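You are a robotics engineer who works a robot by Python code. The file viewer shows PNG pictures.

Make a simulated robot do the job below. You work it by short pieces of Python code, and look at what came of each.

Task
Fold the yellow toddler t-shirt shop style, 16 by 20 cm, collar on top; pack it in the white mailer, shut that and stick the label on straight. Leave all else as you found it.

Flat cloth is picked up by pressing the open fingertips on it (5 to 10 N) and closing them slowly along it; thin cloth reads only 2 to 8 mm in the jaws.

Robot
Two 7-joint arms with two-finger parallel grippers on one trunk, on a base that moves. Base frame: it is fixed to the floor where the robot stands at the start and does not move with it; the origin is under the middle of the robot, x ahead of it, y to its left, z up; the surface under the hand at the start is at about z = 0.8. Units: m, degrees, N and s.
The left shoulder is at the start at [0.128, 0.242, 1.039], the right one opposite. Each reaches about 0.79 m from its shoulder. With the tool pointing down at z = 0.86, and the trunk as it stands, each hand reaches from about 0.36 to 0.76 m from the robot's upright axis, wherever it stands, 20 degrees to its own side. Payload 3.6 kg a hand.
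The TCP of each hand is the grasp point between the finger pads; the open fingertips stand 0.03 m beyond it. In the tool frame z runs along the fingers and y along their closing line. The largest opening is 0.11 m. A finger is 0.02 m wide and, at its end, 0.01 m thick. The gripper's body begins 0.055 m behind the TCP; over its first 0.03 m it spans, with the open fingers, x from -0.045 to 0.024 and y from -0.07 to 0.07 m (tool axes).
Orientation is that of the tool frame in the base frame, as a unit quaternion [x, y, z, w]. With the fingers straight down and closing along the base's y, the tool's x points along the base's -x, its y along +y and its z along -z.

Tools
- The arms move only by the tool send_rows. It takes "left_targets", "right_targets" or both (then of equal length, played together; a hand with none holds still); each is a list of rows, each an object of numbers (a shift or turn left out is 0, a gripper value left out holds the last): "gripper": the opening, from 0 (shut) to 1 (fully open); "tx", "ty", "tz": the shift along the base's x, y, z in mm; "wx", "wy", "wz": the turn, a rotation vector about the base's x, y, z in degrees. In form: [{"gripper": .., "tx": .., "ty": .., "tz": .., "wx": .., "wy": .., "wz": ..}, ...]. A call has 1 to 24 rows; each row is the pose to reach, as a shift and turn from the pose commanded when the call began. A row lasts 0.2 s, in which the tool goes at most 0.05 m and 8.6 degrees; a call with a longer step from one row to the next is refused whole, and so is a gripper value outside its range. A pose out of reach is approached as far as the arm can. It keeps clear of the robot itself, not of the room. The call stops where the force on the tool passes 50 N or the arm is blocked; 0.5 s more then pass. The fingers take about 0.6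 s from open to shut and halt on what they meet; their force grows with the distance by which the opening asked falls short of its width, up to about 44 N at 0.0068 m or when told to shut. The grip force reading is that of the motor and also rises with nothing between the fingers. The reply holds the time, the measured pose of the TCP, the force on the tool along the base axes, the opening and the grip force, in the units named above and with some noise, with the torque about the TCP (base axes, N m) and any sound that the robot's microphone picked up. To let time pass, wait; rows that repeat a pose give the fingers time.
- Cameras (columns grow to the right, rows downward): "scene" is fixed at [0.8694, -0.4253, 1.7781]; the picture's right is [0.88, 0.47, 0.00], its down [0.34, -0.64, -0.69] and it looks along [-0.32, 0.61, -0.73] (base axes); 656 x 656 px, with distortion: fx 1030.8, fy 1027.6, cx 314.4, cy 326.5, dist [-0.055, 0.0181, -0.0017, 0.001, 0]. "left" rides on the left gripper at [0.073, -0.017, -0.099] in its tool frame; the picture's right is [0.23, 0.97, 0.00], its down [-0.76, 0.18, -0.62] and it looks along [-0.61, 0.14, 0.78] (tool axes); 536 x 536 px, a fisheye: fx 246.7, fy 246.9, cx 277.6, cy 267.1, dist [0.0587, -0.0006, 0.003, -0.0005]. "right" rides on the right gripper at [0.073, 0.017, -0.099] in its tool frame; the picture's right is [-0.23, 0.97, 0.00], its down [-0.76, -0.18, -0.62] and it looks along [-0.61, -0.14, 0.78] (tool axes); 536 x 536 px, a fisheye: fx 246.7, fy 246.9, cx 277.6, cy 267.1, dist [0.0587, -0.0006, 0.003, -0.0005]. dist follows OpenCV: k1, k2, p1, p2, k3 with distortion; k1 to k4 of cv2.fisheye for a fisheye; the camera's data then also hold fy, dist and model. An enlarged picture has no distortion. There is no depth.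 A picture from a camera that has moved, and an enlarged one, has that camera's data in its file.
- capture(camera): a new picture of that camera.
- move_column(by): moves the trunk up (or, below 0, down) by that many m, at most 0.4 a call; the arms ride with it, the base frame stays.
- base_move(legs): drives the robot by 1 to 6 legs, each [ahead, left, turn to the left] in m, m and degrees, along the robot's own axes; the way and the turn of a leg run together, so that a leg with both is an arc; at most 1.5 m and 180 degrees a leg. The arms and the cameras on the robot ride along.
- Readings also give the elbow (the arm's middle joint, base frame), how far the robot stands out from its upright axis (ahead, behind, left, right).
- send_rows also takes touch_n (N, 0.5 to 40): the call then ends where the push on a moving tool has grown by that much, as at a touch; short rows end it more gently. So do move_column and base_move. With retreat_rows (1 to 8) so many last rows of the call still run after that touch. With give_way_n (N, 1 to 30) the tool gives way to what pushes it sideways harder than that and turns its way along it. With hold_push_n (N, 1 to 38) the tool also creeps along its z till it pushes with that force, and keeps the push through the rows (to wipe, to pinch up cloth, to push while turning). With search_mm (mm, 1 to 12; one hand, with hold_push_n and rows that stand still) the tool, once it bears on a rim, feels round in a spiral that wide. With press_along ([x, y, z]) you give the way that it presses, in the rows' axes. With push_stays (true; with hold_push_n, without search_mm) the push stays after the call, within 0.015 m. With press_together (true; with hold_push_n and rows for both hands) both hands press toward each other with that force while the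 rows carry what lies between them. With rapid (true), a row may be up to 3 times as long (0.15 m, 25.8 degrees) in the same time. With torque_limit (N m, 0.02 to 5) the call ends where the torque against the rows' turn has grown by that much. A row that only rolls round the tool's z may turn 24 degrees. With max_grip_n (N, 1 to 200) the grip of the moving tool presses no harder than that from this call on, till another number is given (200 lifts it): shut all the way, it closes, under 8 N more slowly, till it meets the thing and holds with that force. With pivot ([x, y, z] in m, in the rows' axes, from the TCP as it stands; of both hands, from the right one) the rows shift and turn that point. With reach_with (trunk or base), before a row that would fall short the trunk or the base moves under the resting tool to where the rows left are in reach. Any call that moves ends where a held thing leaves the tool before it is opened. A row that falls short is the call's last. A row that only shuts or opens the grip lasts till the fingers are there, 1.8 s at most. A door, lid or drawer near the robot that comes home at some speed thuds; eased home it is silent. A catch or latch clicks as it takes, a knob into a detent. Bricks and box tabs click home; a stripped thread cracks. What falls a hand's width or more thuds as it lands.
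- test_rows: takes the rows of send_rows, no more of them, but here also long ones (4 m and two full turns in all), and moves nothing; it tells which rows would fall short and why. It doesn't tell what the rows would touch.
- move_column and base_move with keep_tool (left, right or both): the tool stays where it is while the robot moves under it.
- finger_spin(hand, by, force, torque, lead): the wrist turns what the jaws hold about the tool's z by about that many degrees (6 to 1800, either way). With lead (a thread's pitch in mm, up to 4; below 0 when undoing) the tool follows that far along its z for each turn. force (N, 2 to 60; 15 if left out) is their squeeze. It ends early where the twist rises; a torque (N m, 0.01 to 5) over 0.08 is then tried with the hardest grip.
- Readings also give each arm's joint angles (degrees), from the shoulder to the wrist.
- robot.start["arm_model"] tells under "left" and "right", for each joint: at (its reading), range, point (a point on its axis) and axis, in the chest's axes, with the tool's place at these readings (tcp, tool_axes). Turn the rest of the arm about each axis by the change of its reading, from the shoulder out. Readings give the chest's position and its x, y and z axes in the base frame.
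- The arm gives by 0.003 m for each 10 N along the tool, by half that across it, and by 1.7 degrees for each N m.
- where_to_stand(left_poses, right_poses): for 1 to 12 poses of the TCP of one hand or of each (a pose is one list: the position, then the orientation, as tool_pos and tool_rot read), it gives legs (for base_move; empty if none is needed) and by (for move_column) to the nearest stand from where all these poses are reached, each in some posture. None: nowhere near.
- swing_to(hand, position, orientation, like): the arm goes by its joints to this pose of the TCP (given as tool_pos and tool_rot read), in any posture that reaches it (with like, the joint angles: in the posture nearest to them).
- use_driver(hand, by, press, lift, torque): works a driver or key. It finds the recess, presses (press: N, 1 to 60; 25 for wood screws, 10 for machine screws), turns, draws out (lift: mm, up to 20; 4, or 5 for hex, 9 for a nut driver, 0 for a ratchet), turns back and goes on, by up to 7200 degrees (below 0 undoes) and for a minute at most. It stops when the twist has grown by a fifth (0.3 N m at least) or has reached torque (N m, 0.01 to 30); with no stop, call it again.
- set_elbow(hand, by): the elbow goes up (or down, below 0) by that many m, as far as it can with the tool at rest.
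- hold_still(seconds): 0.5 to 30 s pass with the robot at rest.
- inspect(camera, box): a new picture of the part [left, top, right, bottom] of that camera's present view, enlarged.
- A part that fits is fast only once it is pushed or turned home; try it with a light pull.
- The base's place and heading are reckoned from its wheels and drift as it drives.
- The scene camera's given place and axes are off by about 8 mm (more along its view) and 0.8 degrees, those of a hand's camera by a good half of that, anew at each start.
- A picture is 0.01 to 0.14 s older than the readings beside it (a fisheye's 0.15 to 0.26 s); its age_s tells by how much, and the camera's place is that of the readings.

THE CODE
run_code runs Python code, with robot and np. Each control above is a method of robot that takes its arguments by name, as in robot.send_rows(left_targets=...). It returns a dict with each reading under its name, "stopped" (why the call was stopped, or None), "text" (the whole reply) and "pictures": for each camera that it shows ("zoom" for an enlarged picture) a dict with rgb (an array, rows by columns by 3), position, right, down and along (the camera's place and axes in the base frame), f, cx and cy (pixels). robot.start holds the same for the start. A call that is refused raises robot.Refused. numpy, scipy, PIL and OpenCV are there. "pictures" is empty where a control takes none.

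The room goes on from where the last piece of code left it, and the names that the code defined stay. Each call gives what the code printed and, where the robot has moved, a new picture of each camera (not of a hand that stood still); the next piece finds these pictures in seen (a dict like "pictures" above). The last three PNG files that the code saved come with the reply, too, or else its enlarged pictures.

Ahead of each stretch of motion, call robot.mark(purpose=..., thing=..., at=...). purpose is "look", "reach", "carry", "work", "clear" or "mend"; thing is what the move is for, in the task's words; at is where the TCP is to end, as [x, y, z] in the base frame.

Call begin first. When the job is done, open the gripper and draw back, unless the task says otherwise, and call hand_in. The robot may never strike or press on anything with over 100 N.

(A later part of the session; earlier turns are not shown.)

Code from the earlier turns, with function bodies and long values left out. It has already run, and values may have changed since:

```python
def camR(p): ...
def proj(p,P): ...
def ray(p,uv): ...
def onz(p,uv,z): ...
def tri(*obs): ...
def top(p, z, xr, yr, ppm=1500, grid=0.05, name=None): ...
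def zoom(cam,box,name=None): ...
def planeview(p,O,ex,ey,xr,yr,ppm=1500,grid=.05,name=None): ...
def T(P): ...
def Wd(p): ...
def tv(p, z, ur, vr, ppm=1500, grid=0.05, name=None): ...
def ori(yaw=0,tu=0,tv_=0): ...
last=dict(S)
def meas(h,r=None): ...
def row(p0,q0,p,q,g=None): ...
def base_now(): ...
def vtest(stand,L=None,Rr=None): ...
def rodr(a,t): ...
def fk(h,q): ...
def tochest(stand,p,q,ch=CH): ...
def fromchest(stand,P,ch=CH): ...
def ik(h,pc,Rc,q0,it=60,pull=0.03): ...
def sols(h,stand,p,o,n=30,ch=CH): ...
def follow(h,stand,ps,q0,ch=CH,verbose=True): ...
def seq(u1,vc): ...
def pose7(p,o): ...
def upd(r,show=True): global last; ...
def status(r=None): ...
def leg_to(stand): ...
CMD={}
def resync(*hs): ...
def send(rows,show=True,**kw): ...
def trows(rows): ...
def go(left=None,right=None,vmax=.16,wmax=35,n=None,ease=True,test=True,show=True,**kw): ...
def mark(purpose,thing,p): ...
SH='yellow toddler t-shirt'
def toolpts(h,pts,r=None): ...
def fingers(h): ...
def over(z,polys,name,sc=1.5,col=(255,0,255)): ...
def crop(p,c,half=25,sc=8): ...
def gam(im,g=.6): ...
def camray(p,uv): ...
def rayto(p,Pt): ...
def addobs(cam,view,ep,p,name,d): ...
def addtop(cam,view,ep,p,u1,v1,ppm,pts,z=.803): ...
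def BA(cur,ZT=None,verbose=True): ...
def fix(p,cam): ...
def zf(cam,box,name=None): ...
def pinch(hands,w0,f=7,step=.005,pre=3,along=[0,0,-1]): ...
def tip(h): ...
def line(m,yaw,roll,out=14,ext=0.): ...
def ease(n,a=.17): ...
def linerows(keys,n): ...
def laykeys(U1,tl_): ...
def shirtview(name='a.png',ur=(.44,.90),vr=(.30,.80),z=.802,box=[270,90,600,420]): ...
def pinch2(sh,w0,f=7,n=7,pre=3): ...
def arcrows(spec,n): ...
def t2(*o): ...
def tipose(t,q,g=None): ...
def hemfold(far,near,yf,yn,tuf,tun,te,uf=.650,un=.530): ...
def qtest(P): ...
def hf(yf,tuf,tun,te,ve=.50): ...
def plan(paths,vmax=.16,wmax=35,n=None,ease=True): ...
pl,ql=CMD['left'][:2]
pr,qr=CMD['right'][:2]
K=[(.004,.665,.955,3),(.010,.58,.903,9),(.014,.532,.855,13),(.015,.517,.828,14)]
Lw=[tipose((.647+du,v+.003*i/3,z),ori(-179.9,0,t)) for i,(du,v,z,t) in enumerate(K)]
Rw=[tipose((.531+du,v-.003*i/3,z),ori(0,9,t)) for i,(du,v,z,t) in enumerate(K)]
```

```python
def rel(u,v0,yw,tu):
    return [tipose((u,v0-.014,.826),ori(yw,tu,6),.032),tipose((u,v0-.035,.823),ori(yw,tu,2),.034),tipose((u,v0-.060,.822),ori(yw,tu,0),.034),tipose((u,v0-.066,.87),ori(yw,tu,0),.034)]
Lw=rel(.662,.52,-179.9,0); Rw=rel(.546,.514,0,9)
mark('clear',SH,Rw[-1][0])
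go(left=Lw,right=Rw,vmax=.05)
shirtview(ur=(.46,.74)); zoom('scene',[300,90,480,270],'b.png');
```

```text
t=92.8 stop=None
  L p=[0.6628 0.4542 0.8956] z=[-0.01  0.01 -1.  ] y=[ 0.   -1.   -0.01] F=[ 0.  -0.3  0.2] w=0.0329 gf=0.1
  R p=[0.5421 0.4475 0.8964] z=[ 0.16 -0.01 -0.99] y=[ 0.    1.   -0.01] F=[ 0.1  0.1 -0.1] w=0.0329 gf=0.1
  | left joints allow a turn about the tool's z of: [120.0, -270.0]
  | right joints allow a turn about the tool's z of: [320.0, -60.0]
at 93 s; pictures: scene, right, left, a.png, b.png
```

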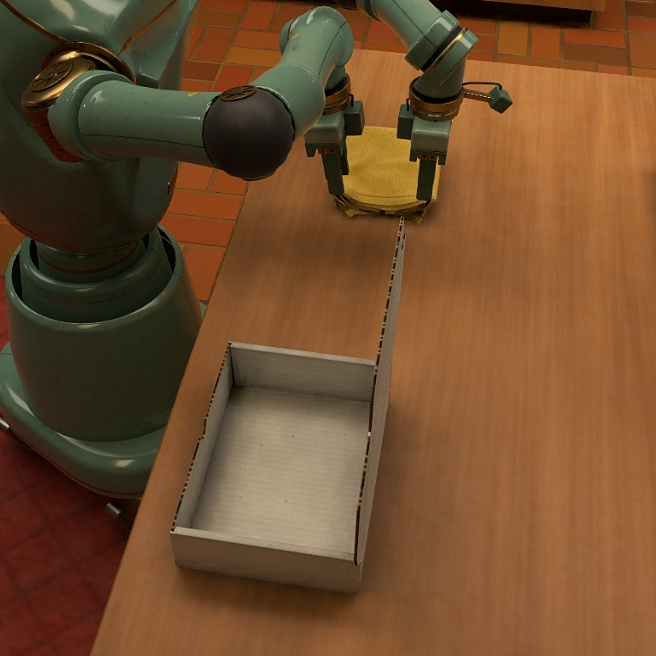

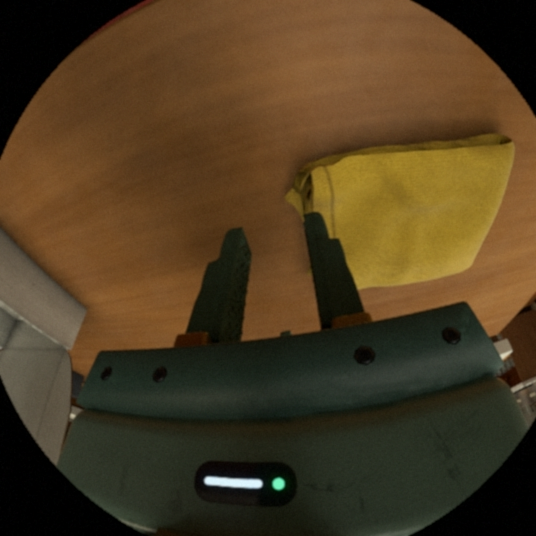

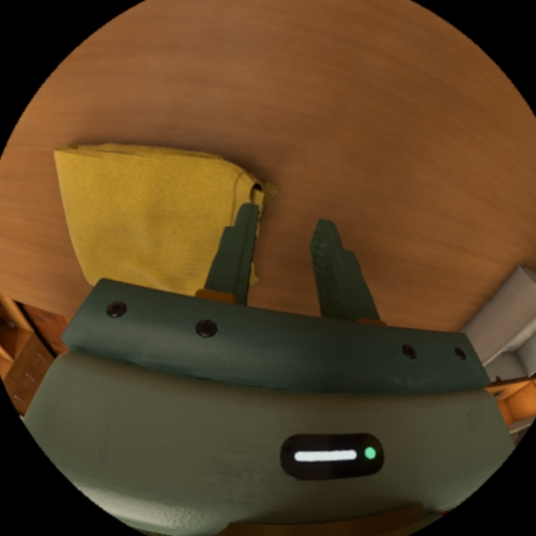

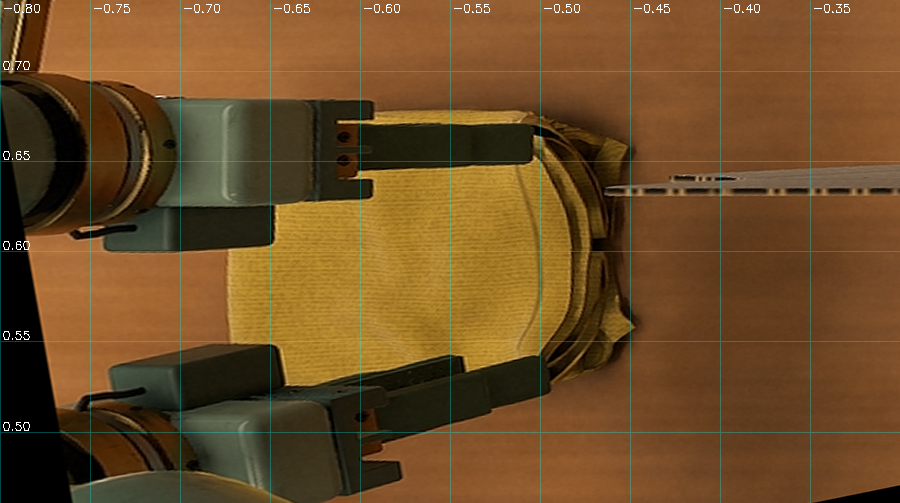

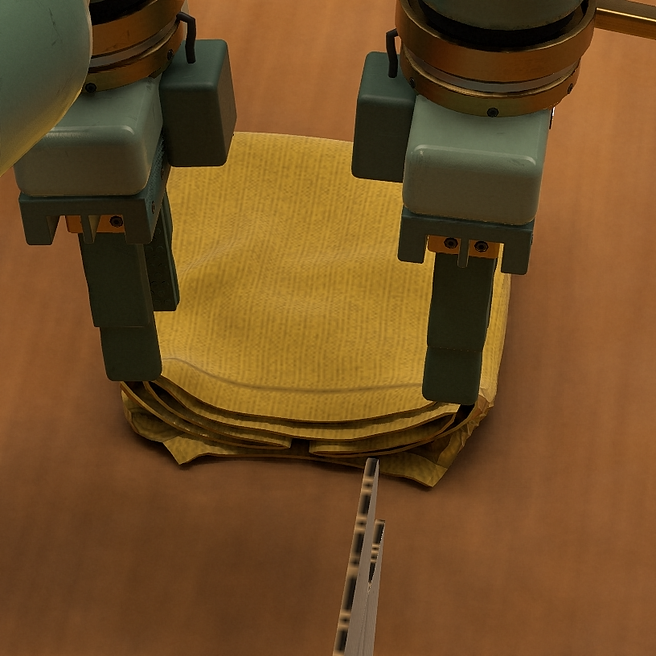

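```python
mark('reach',SH,tipose((.598,.637,.85),ori(0,0,-6))[0])
go(left=[((.665,.56,.94),ori(-165,0)),((.63,.74,.98),ori(-125,0)),((.58,.88,.99),ori(-90,0))],
   right=[((.545,.49,.905),ori(0,7),.04),((.57,.58,.90),ori(0,3,-3),.046),tipose((.598,.637,.85),ori(0,0,-6),.046)],vmax=.2,wmax=38)
shirtview(ur=(.46,.74)); zb=zf('right',[40,80,400,440]); tv(zb,.812,(.48,.72),(.42,.72),2800,.02,'b.png'); zoom('left',[180,150,400,370],'c.png');
```

```text
t=96.5 stop=None
  L p=[0.5806 0.8808 0.9861] z=[-0.  0. -1.] y=[ 1.  0. -0.] F=[ 0.1 -0.   0.3] w=0.0329 gf=0.0
  R p=[0.5989 0.6404 0.876 ] z=[-0.   -0.11 -0.99] y=[ 0.    0.99 -0.11] F=[-0.2  0.4 -0.3] w=0.0457 gf=0.1
  | left joints allow a turn about the tool's z of: [190.0, -190.0]
  | right joints allow a turn about the tool's z of: [330.0, -40.0]
at 96 s; pictures: scene, right, left, a.png, b.png, c.png
```

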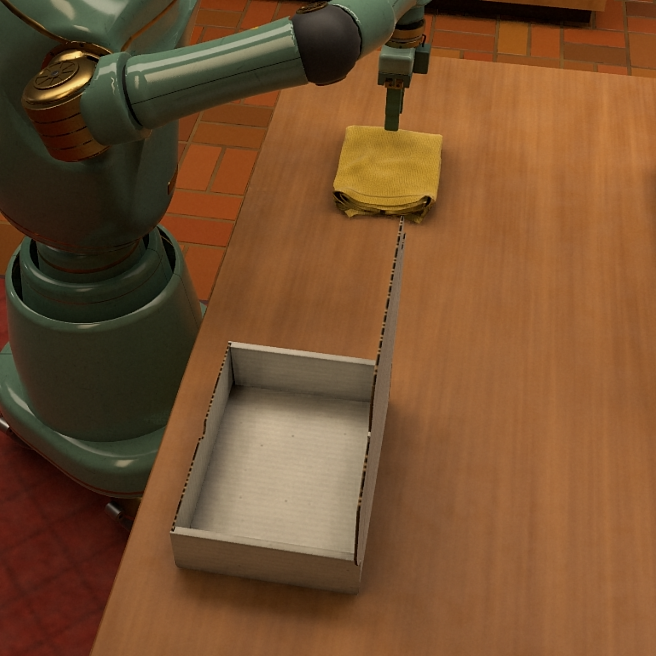

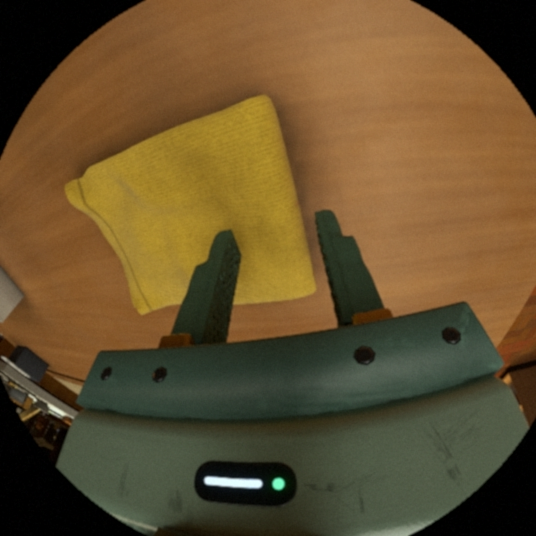

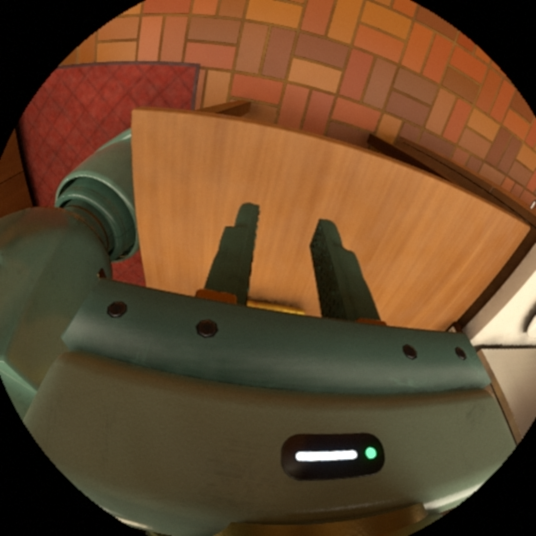

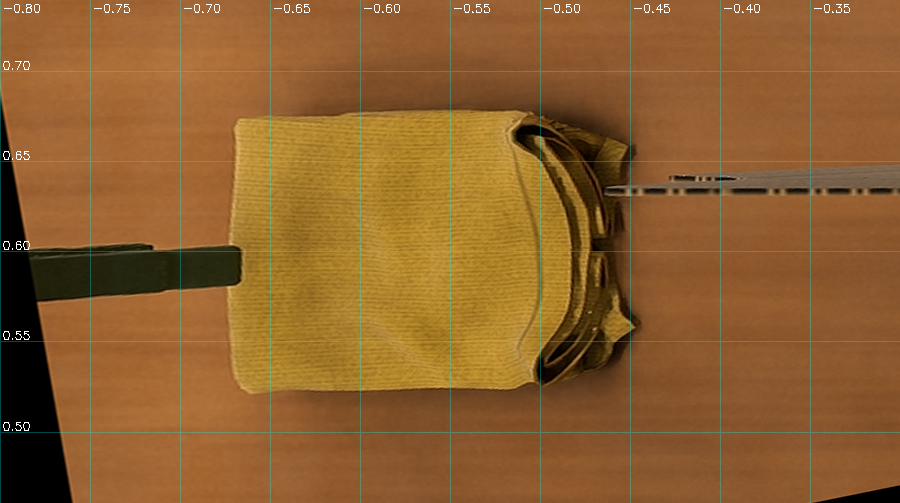

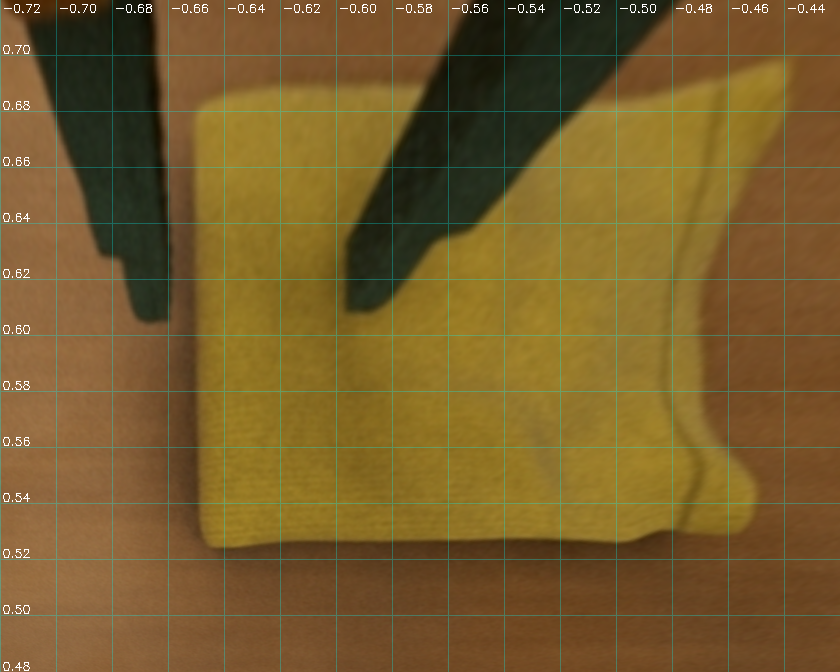

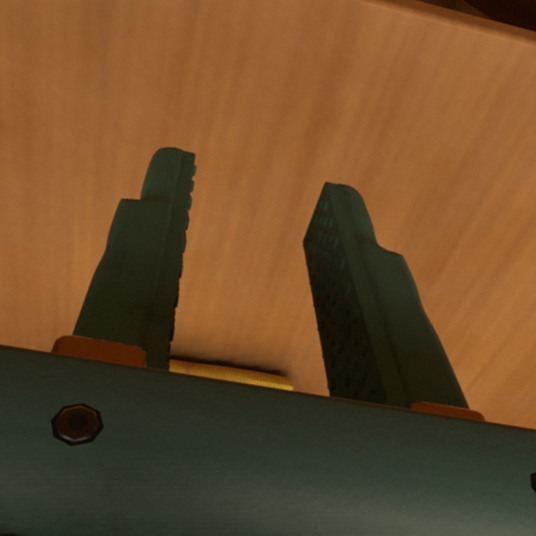

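```python
mark('reach',SH,tipose((.598,.630,.804),ori(0,0,-7))[0])
go(right=[tipose((.598,.631,.822),ori(0,0,-7),.046)],vmax=.06,show=False)
r=go(right=[tipose((.598,.631,.796),ori(0,0,-7))],n=6,ease=False,touch_n=4)
def ftips(h):
    p,q=meas(h); w=last[h+'_width']; return [p+q.apply([0,s*(w/2+.005),.03]) for s in(-1,1)]
print(ftips('right')); zoom('right',[160,120,400,360],'b.png');
```

```text
t=99.0 stop=stopped in row 5 (right hand): the force on the tool changed by as much as was asked; the commanded pose now lies on the row's line, as far along as the tool got
  L p=[0.5801 0.8809 0.9858] z=[-0.  0. -1.] y=[ 1. -0. -0.] F=[ 0.  -0.2  0.1] w=0.0329 gf=0.1
  R p=[0.5984 0.6352 0.8363] z=[ 0.   -0.13 -0.99] y=[ 0.    0.99 -0.13] F=[0.6 0.6 2.5] w=0.0457 gf=0.1
  | right joints allow a turn about the tool's z of: [320.0, -40.0]
  | stopped in row 5 (right hand): the force on the tool changed by as much as was asked; the commanded pose now lies on the row's line, as far along as the tool got
[array([0.5984, 0.6037, 0.8101]), array([0.5984, 0.659 , 0.803 ])]
at 99 s; pictures: scene, right, b.png
```

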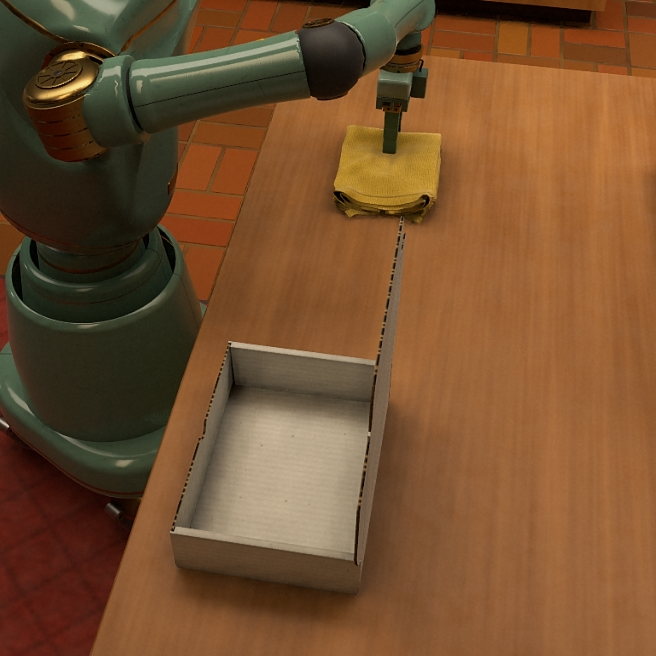

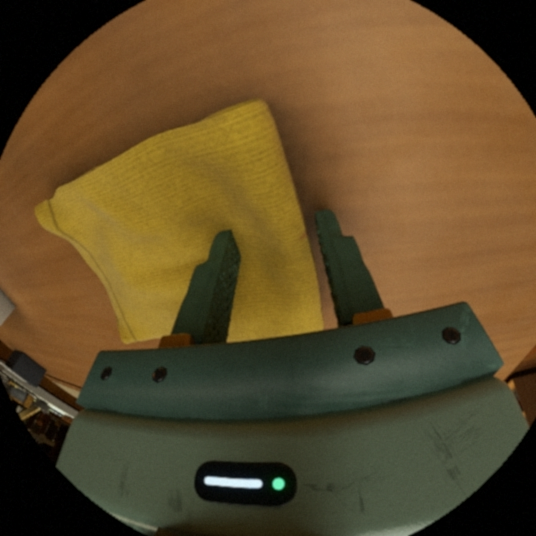

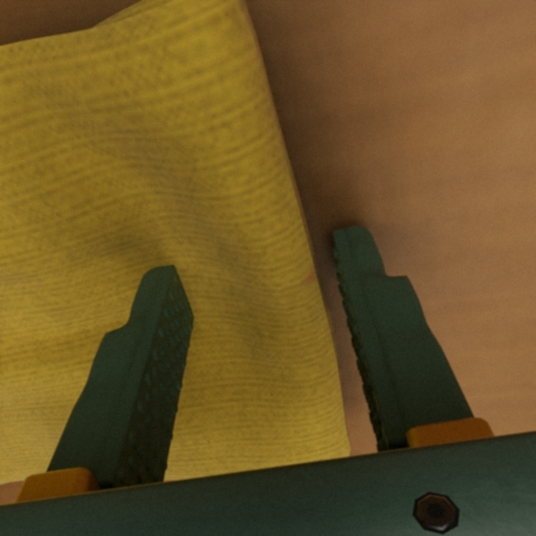

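```python
def edgepinch(h,sgn_in,tilt0,tilt1,w0,yaw=0,f=8,n=10,pre=4,drag=0.):
    """sgn_in: tool-y sign of the finger that stays on the stack"""
    p,q=CMD[h][:2]; inner=p+q.apply([0,sgn_in*(w0/2+.005),.03]); o=[(p,q,None)]*pre
    for i in range(1,n+1):
        s=i/n; w=max(w0*(1-s),0); we=max(w,.008); qq=ori(yaw,0,tilt0+(tilt1-tilt0)*s)
        o.append((inner+[0,drag*s,0]-qq.apply([0,sgn_in*(we/2+.005),.03]),qq,w))
    return send({h:o},hold_push_n=f,press_along=[0,0,-1])
mark('work',SH,(.598,.625,.833))
r=edgepinch('right',-1,-7,-16,.046,drag=.004)
print(ftips('right')); zoom('right',[160,120,400,360],'b.png'); zoom('scene',[310,80,470,240],'a.png');
```

```text
t=102.1 stop=None
  L p=[0.5799 0.8811 0.9859] z=[-0.  0. -1.] y=[ 1. -0. -0.] F=[ 0.1 -0.1 -0.1] w=0.0329 gf=0.0
  R p=[0.5985 0.6248 0.8349] z=[-0.01 -0.27 -0.96] y=[-0.    0.96 -0.27] F=[-0.   2.6  7.4] w=0.0076 gf=20.8
  | right joints allow a turn about the tool's z of: [330.0, -40.0]
[array([0.5983, 0.6082, 0.8084]), array([0.5983, 0.6252, 0.8036])]
at 102 s; pictures: scene, right, b.png, a.png
```

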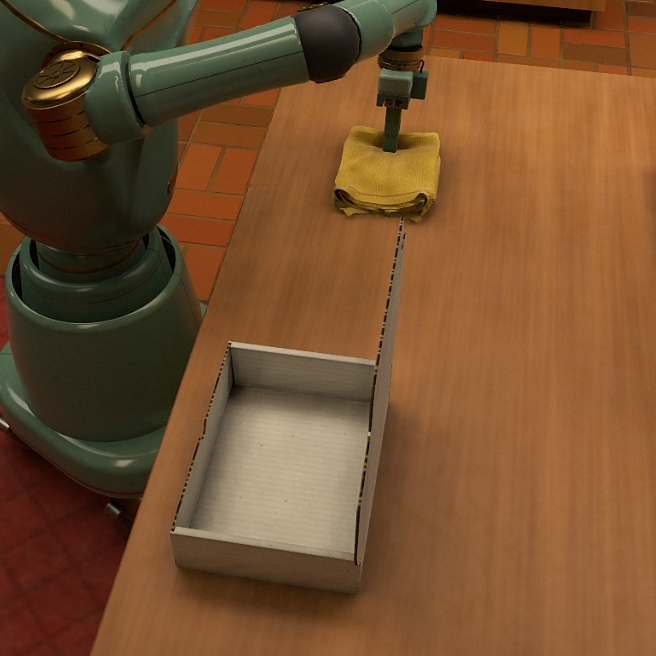

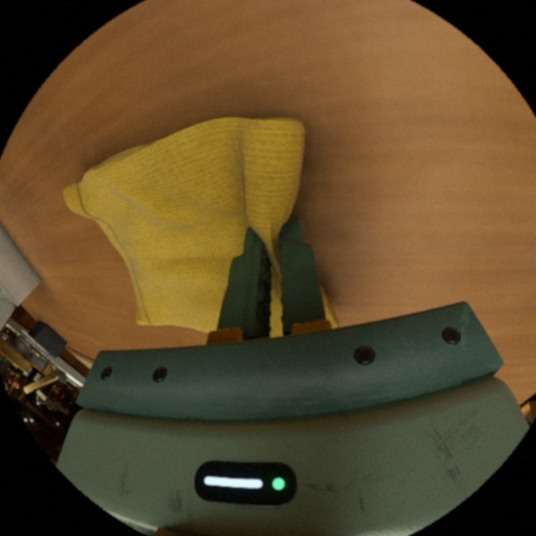

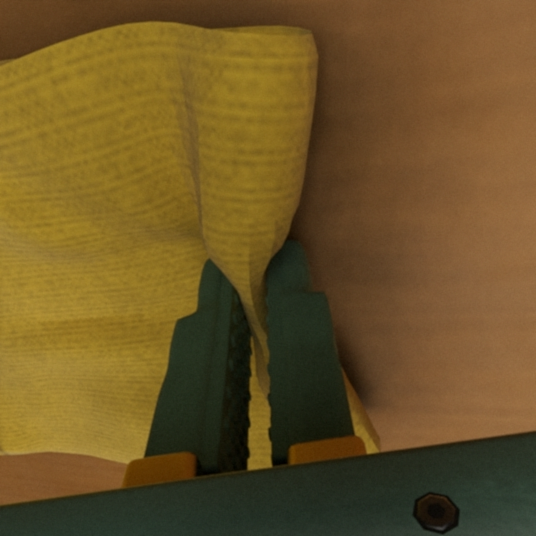

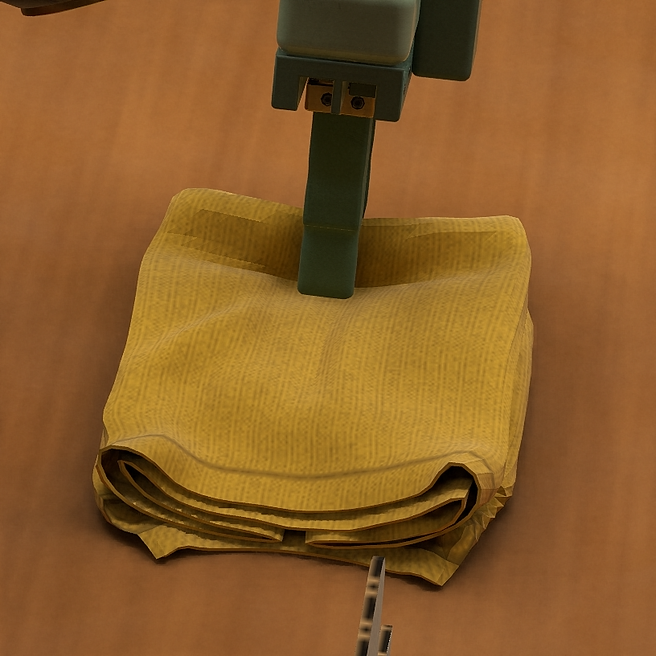

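```python
p,q=CMD['right'][:2]
mark('work',SH,tipose((.598,.625,.99),ori(0,0,0))[0])
go(right=[(p+[0,0,.004],None,0.),tipose((.598,.615,.87),ori(0,0,-14),0.),tipose((.598,.625,.99),ori(0,0,0),0.)],vmax=.09)
zoom('right',[120,60,420,360],'b.png'); zoom('scene',[290,0,500,210],'a.png'); zoom('left',[170,190,400,420],'c.png');
```

```text
t=105.3 stop=None
  L p=[0.5805 0.881  0.9856] z=[-0.  0. -1.] y=[ 1. -0. -0.] F=[ 0.1 -0.3  0.1] w=0.0329 gf=0.1
  R p=[0.5993 0.624  1.0166] z=[ 0. -0. -1.] y=[ 0.  1. -0.] F=[-0.1  0.1 -0.5] w=0.0072 gf=19.0
  | right joints allow a turn about the tool's z of: [340.0, -30.0]
at 106 s; pictures: scene, right, b.png, a.png, c.png
```

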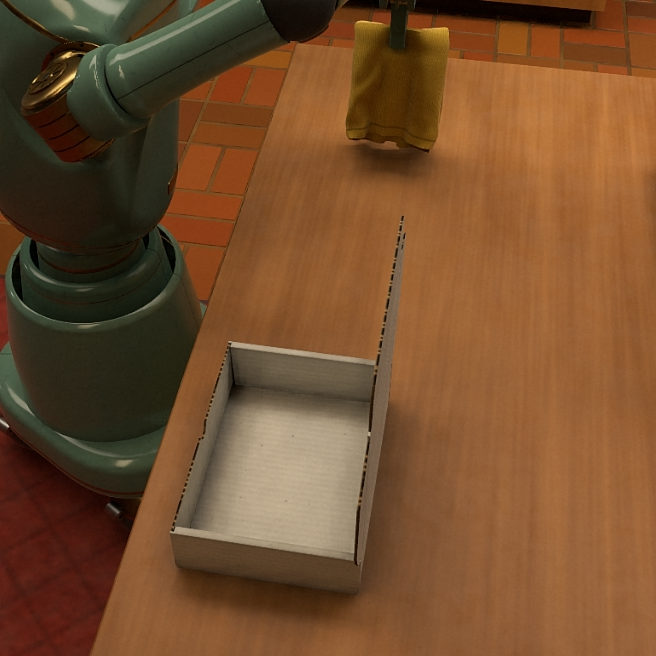

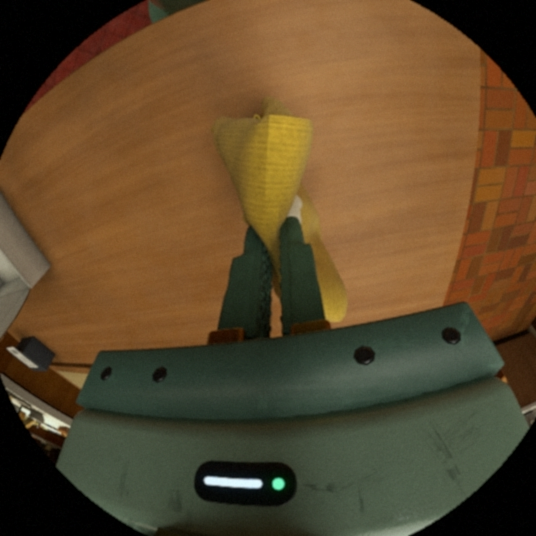

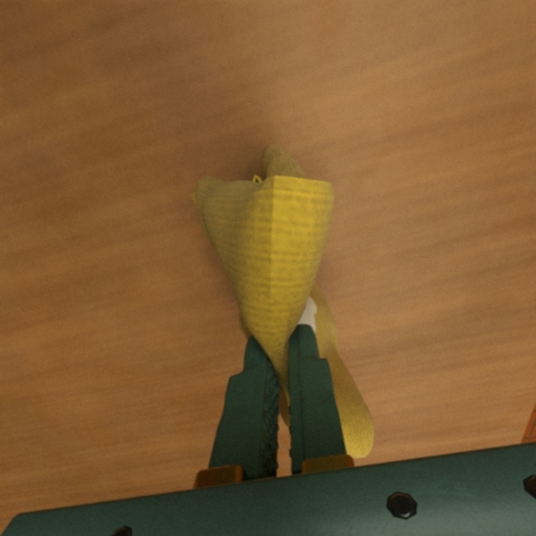

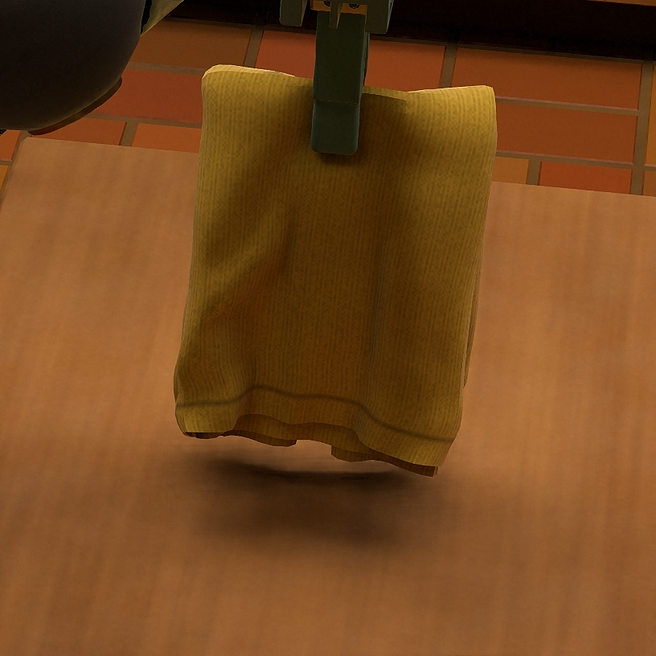

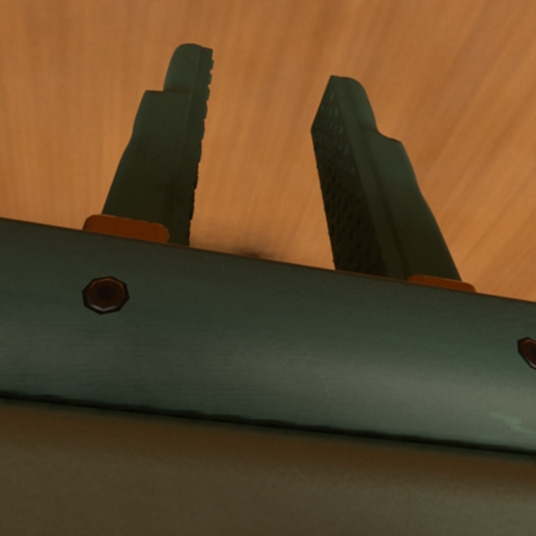

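```python
K=[(.60,.972,6),(.545,.925,17),(.485,.865,27),(.445,.828,32),(.42,.814,34)]
Rw=[tipose((.598,v,z),ori(0,0,t)) for v,z,t in K]
mark('work',SH,Rw[-1][0])
go(right=Rw,vmax=.10)
shirtview(ur=(.46,.74),vr=(.25,.75)); zoom('scene',[300,100,480,280],'b.png'); zoom('right',[160,60,500,400],'c.png');
```

```text
t=110.5 stop=None
  L p=[0.5802 0.8808 0.9858] z=[-0.  0. -1.] y=[ 1. -0. -0.] F=[ 0.  -0.3  0.1] w=0.0329 gf=0.0
  R p=[0.5984 0.4024 0.8361] z=[ 0.    0.56 -0.83] y=[0.01 0.83 0.56] F=[ 0.1 -1.2  2.3] w=0.0070 gf=18.0
  | right joints allow a turn about the tool's z of: [320.0, -20.0]
at 111 s; pictures: scene, right, a.png, b.png, c.png
```

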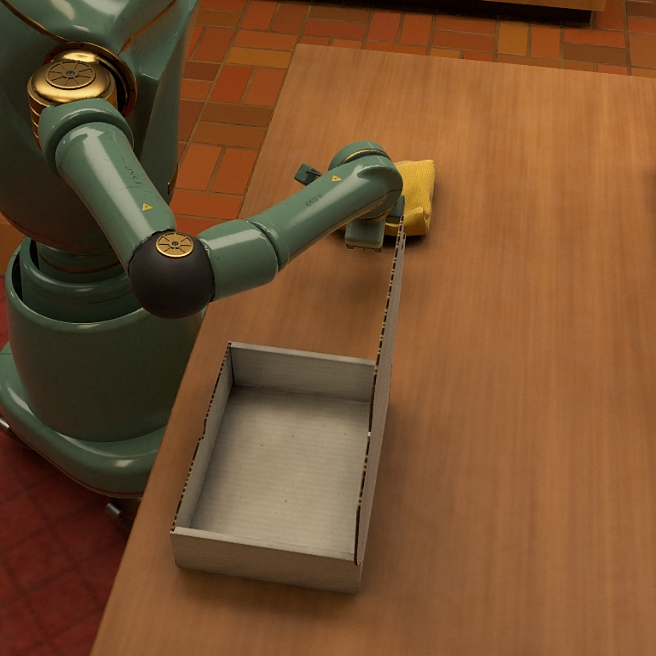

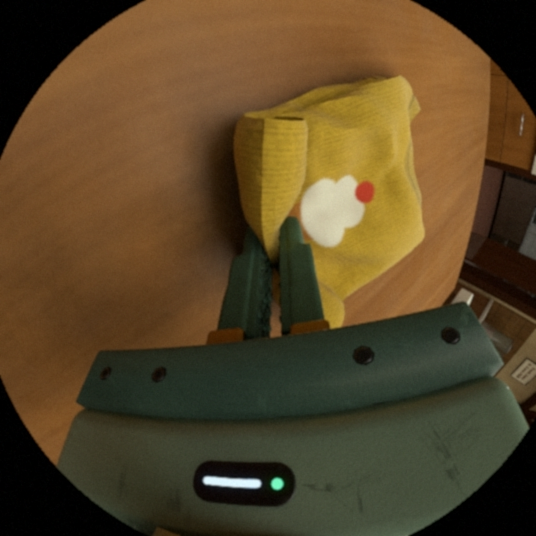

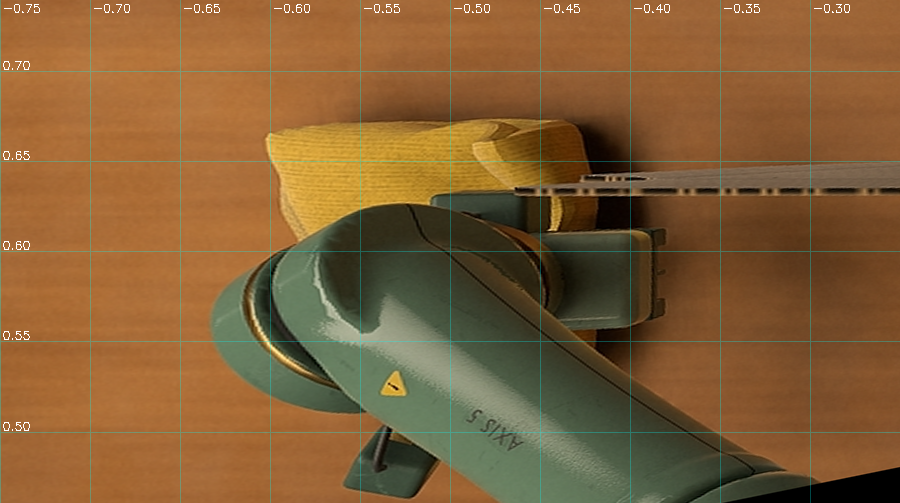

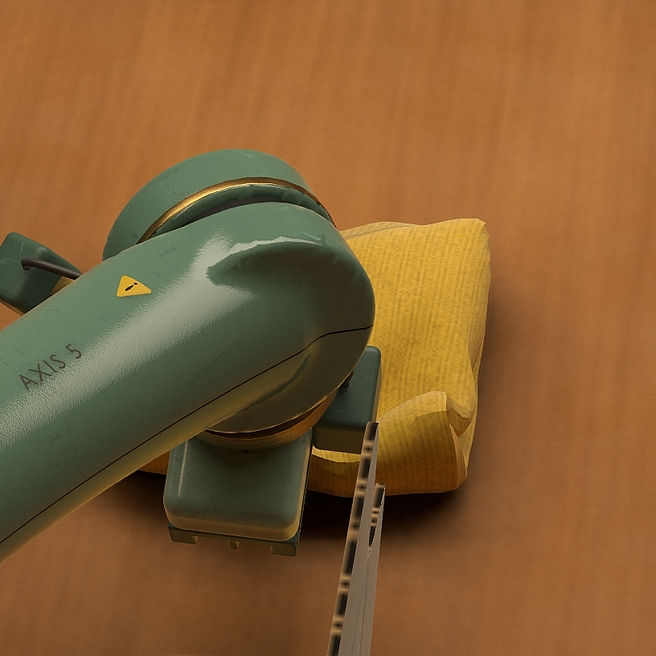

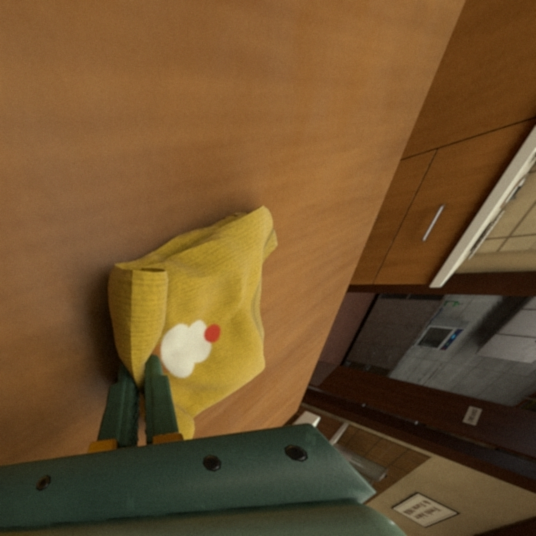

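```python
zb=zf('right',[300,60,480,260],'a.png'); tv(zb,.82,(.48,.72),(.38,.66),2800,.02,'b.png');
```

```text
at 111 s; pictures: a.png, b.png
```

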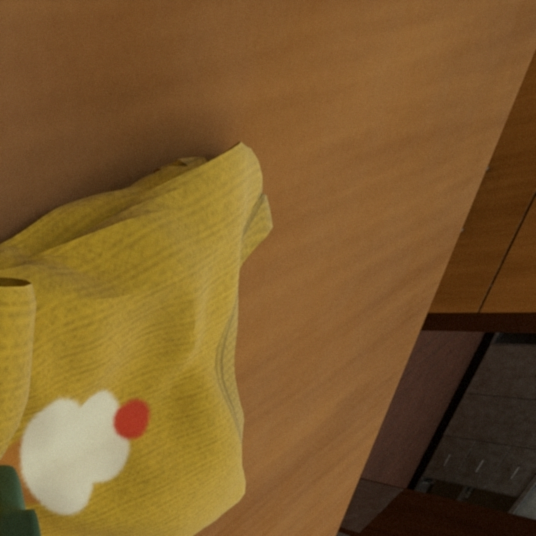

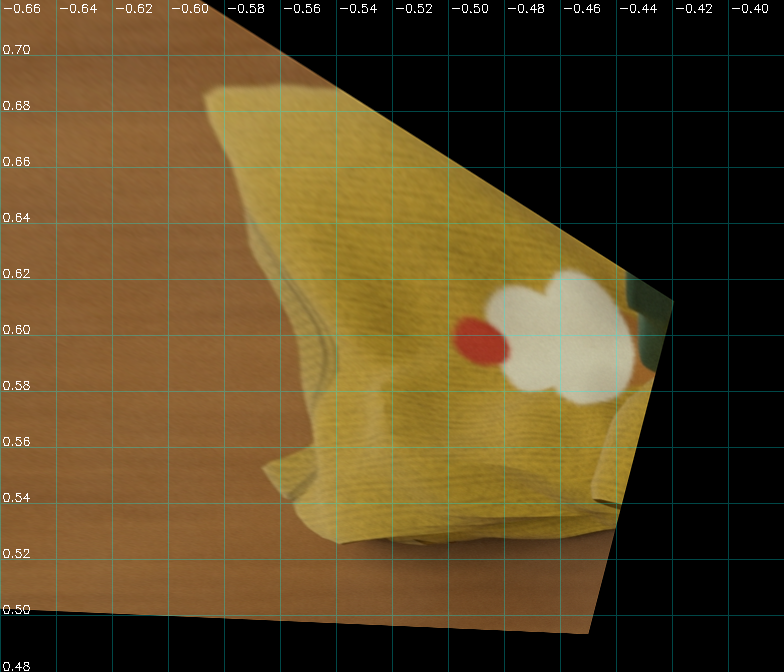

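```python
Rw=[tipose((.598,.408,.820),ori(0,0,24),.032),tipose((.598,.385,.820),ori(0,0,12),.036),tipose((.598,.355,.818),ori(0,0,4),.04),tipose((.598,.352,.84),ori(0,0,2),.046),tipose((.598,.385,.875),ori(0,0,0),.046)]
mark('clear',SH,Rw[-1][0])
go(right=Rw,vmax=.06)
shirtview(ur=(.46,.74),vr=(.25,.75)); zoom('scene',[300,110,480,290],'b.png'); zoom('right',[200,80,500,380],'c.png');
```

```text
t=113.7 stop=None
  L p=[0.5804 0.8808 0.9857] z=[-0.  0. -1.] y=[ 1. -0. -0.] F=[-0.2 -0.5  0. ] w=0.0329 gf=0.0
  R p=[0.5984 0.3838 0.902 ] z=[ 0.  0. -1.] y=[0. 1. 0.] F=[-0.  -0.1 -0.1] w=0.0469 gf=0.1
  | right joints allow a turn about the tool's z of: [340.0, -30.0]
at 114 s; pictures: scene, right, a.png, b.png, c.png
```

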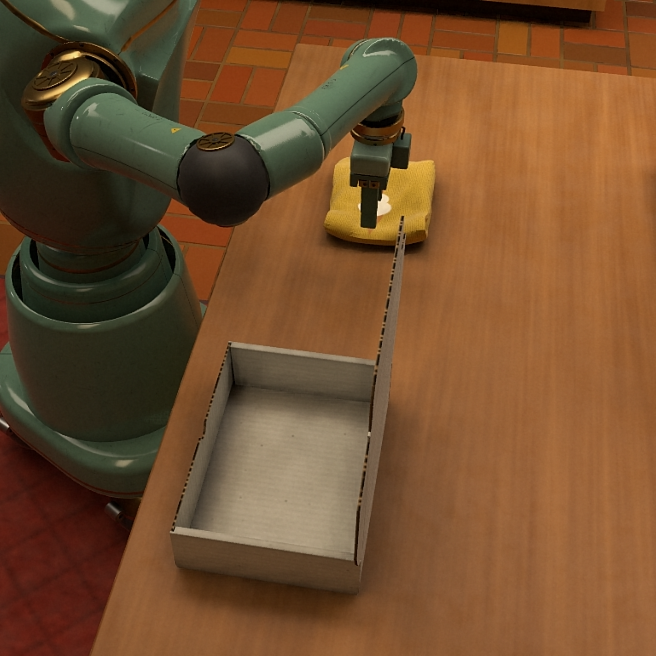

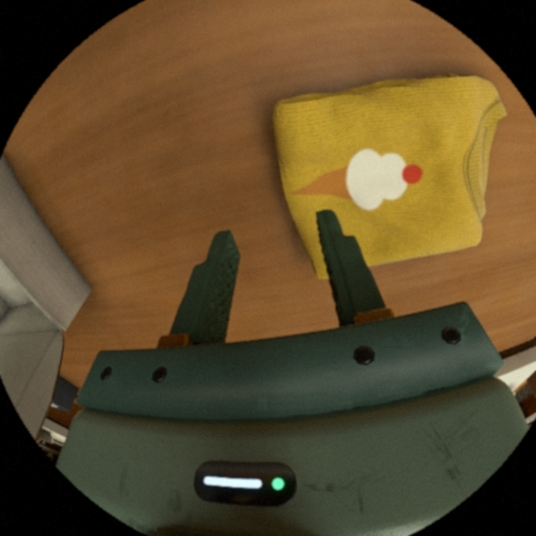

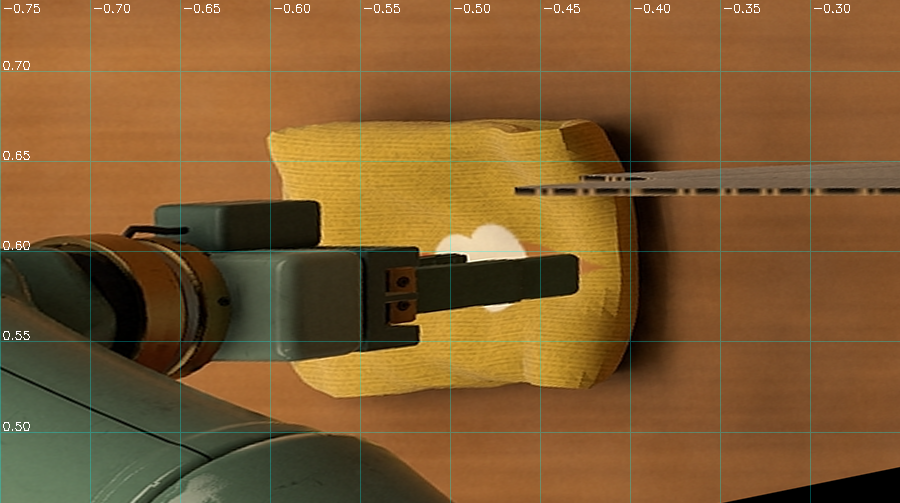

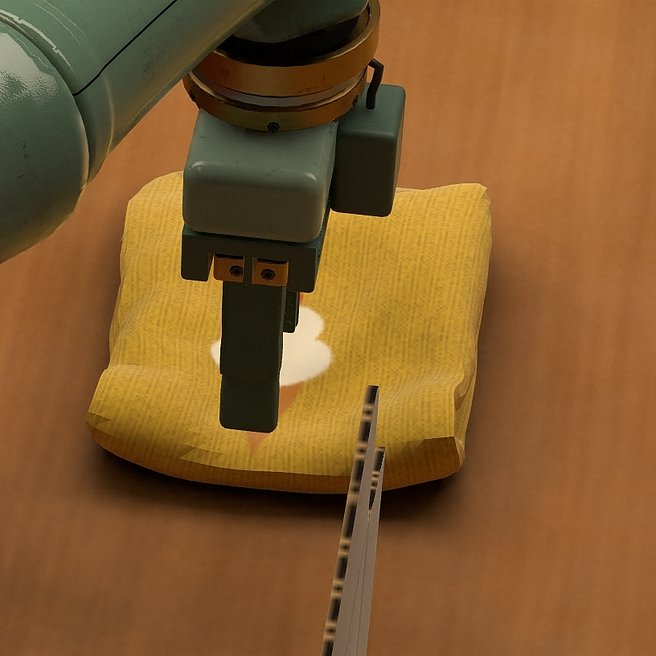

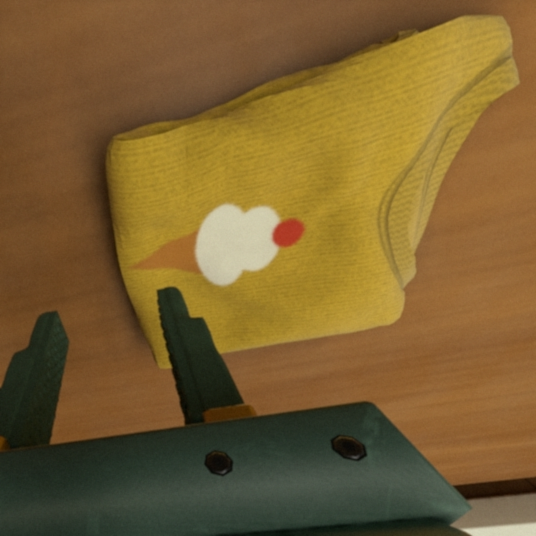

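```python
za=zf('scene',[300,110,480,290]); zb=zf('right',[200,80,500,380]); 
zc=zf('right',[250,50,530,330])
print('cone',t2((za,(251,455)),(zb,(129,268))))
print('nose near corner',t2((za,(92,400)),(zb,(110,143))))
print('nose far corner',t2((za,(455,438)),(zb,(163,366))))
print('far shoulder',t2((za,(485,186)),(zb,(400,318))))
print('near shoulder',t2((za,(133,197)),(zb,(490,20))))
i1=tv(zc,.82,(.48,.72),(.34,.66),2800,.02,'a.png')
zoom('right',[420,50,530,260],'b.png');
```

```text
cone (array([0.5954, 0.3963, 0.8196]), array([2.4, 2.4]))
nose near corner (array([0.5317, 0.4001, 0.8333]), array([1.2, 1.2]))
nose far corner (array([0.6715, 0.4067, 0.8318]), array([2.4, 2.4]))
far shoulder (array([0.6675, 0.5654, 0.8308]), array([2., 2.]))
near shoulder (array([0.5254, 0.5693, 0.8039]), array([5.5, 5.5]))
at 114 s; pictures: a.png, b.png
```

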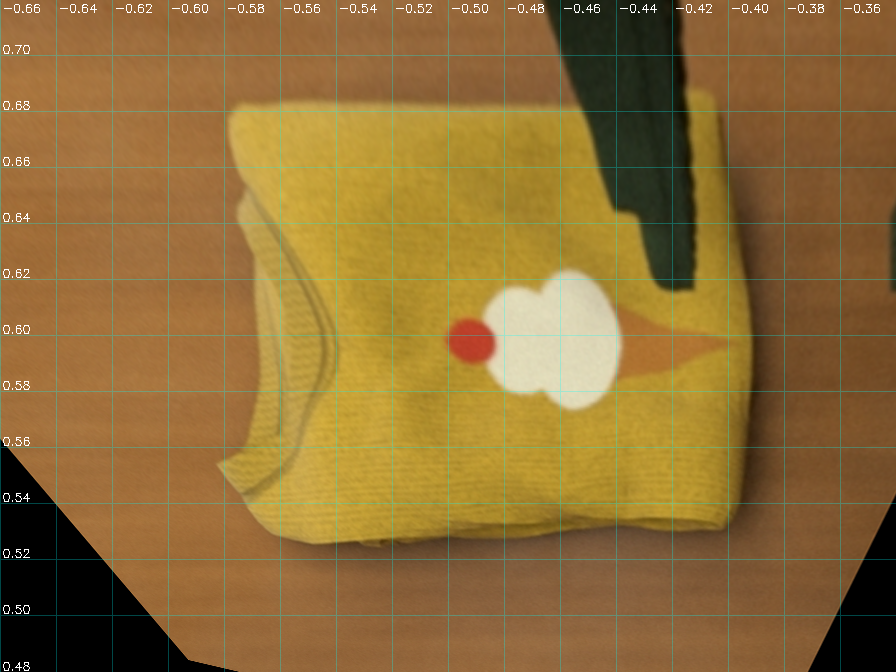

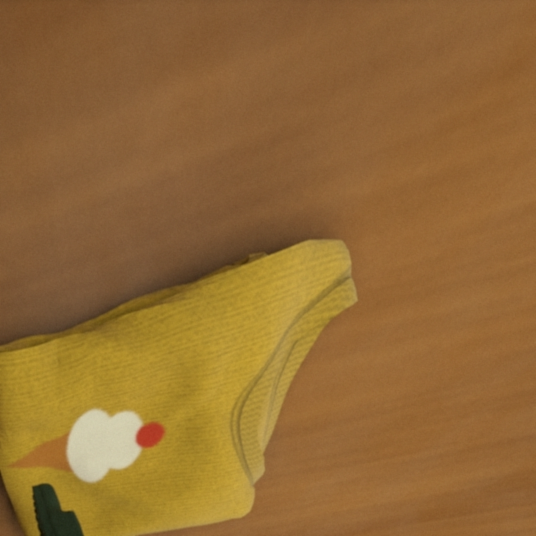

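```python
def pat(h,u,v,zhi=.838,zlo=.806,f=8):
    go(**{h:[tipose((u,v,.822),ori(-90),.100)]},vmax=.08,show=False)
    r=go(**{h:[tipose((u,v,zlo-.006),ori(-90))]},n=5,ease=False,touch_n=f,show=False)
    p,q=CMD[h][:2]
    r=send({h:[(p+[0,0,-.0003*i],q,w) for i,w in enumerate((.104,.107,.11,.11))]},show=False)
    print('pat',np.round(ftips(h),4),T(np.array(last[h+'_ft_force'])),last[h+'_width'])
mark('work',SH,(.598,.535,.84))
go(right=[tipose((.598,.45,.88),ori(-45),.08),tipose((.598,.53,.86),ori(-88),.10),tipose((.598,.535,.845),ori(-90),.10)],wmax=40,show=False)
pat('right',.598,.535)
go(right=[tipose((.598,.535,.835),ori(-90)),tipose((.598,.51,.85),ori(-90),.10),tipose((.598,.482,.842),ori(-90),.10)],vmax=.1)
shirtview(ur=(.46,.74),vr=(.25,.75)); tv(zf('right',[80,0,460,380]),.815,(.48,.72),(.34,.66),2800,.02,'b.png');
```

```text
pat [[0.5387 0.5345 0.8105]
 [0.6579 0.534  0.8103]] [-1.6815  0.3205  5.3   ] 0.1092
t=123.1 stop=None
  L p=[0.5804 0.881  0.9857] z=[-0.  0. -1.] y=[ 1. -0. -0.] F=[-0.2 -0.5  0. ] w=0.0329 gf=0.1
  R p=[0.5978 0.481  0.8699] z=[-0.01  0.   -1.  ] y=[ 1.    0.   -0.01] F=[0.  0.1 0.1] w=0.0994 gf=0.1
  | right joints allow a turn about the tool's z of: [240.0, -130.0]
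at 123 s; pictures: scene, right, a.png, b.png
```

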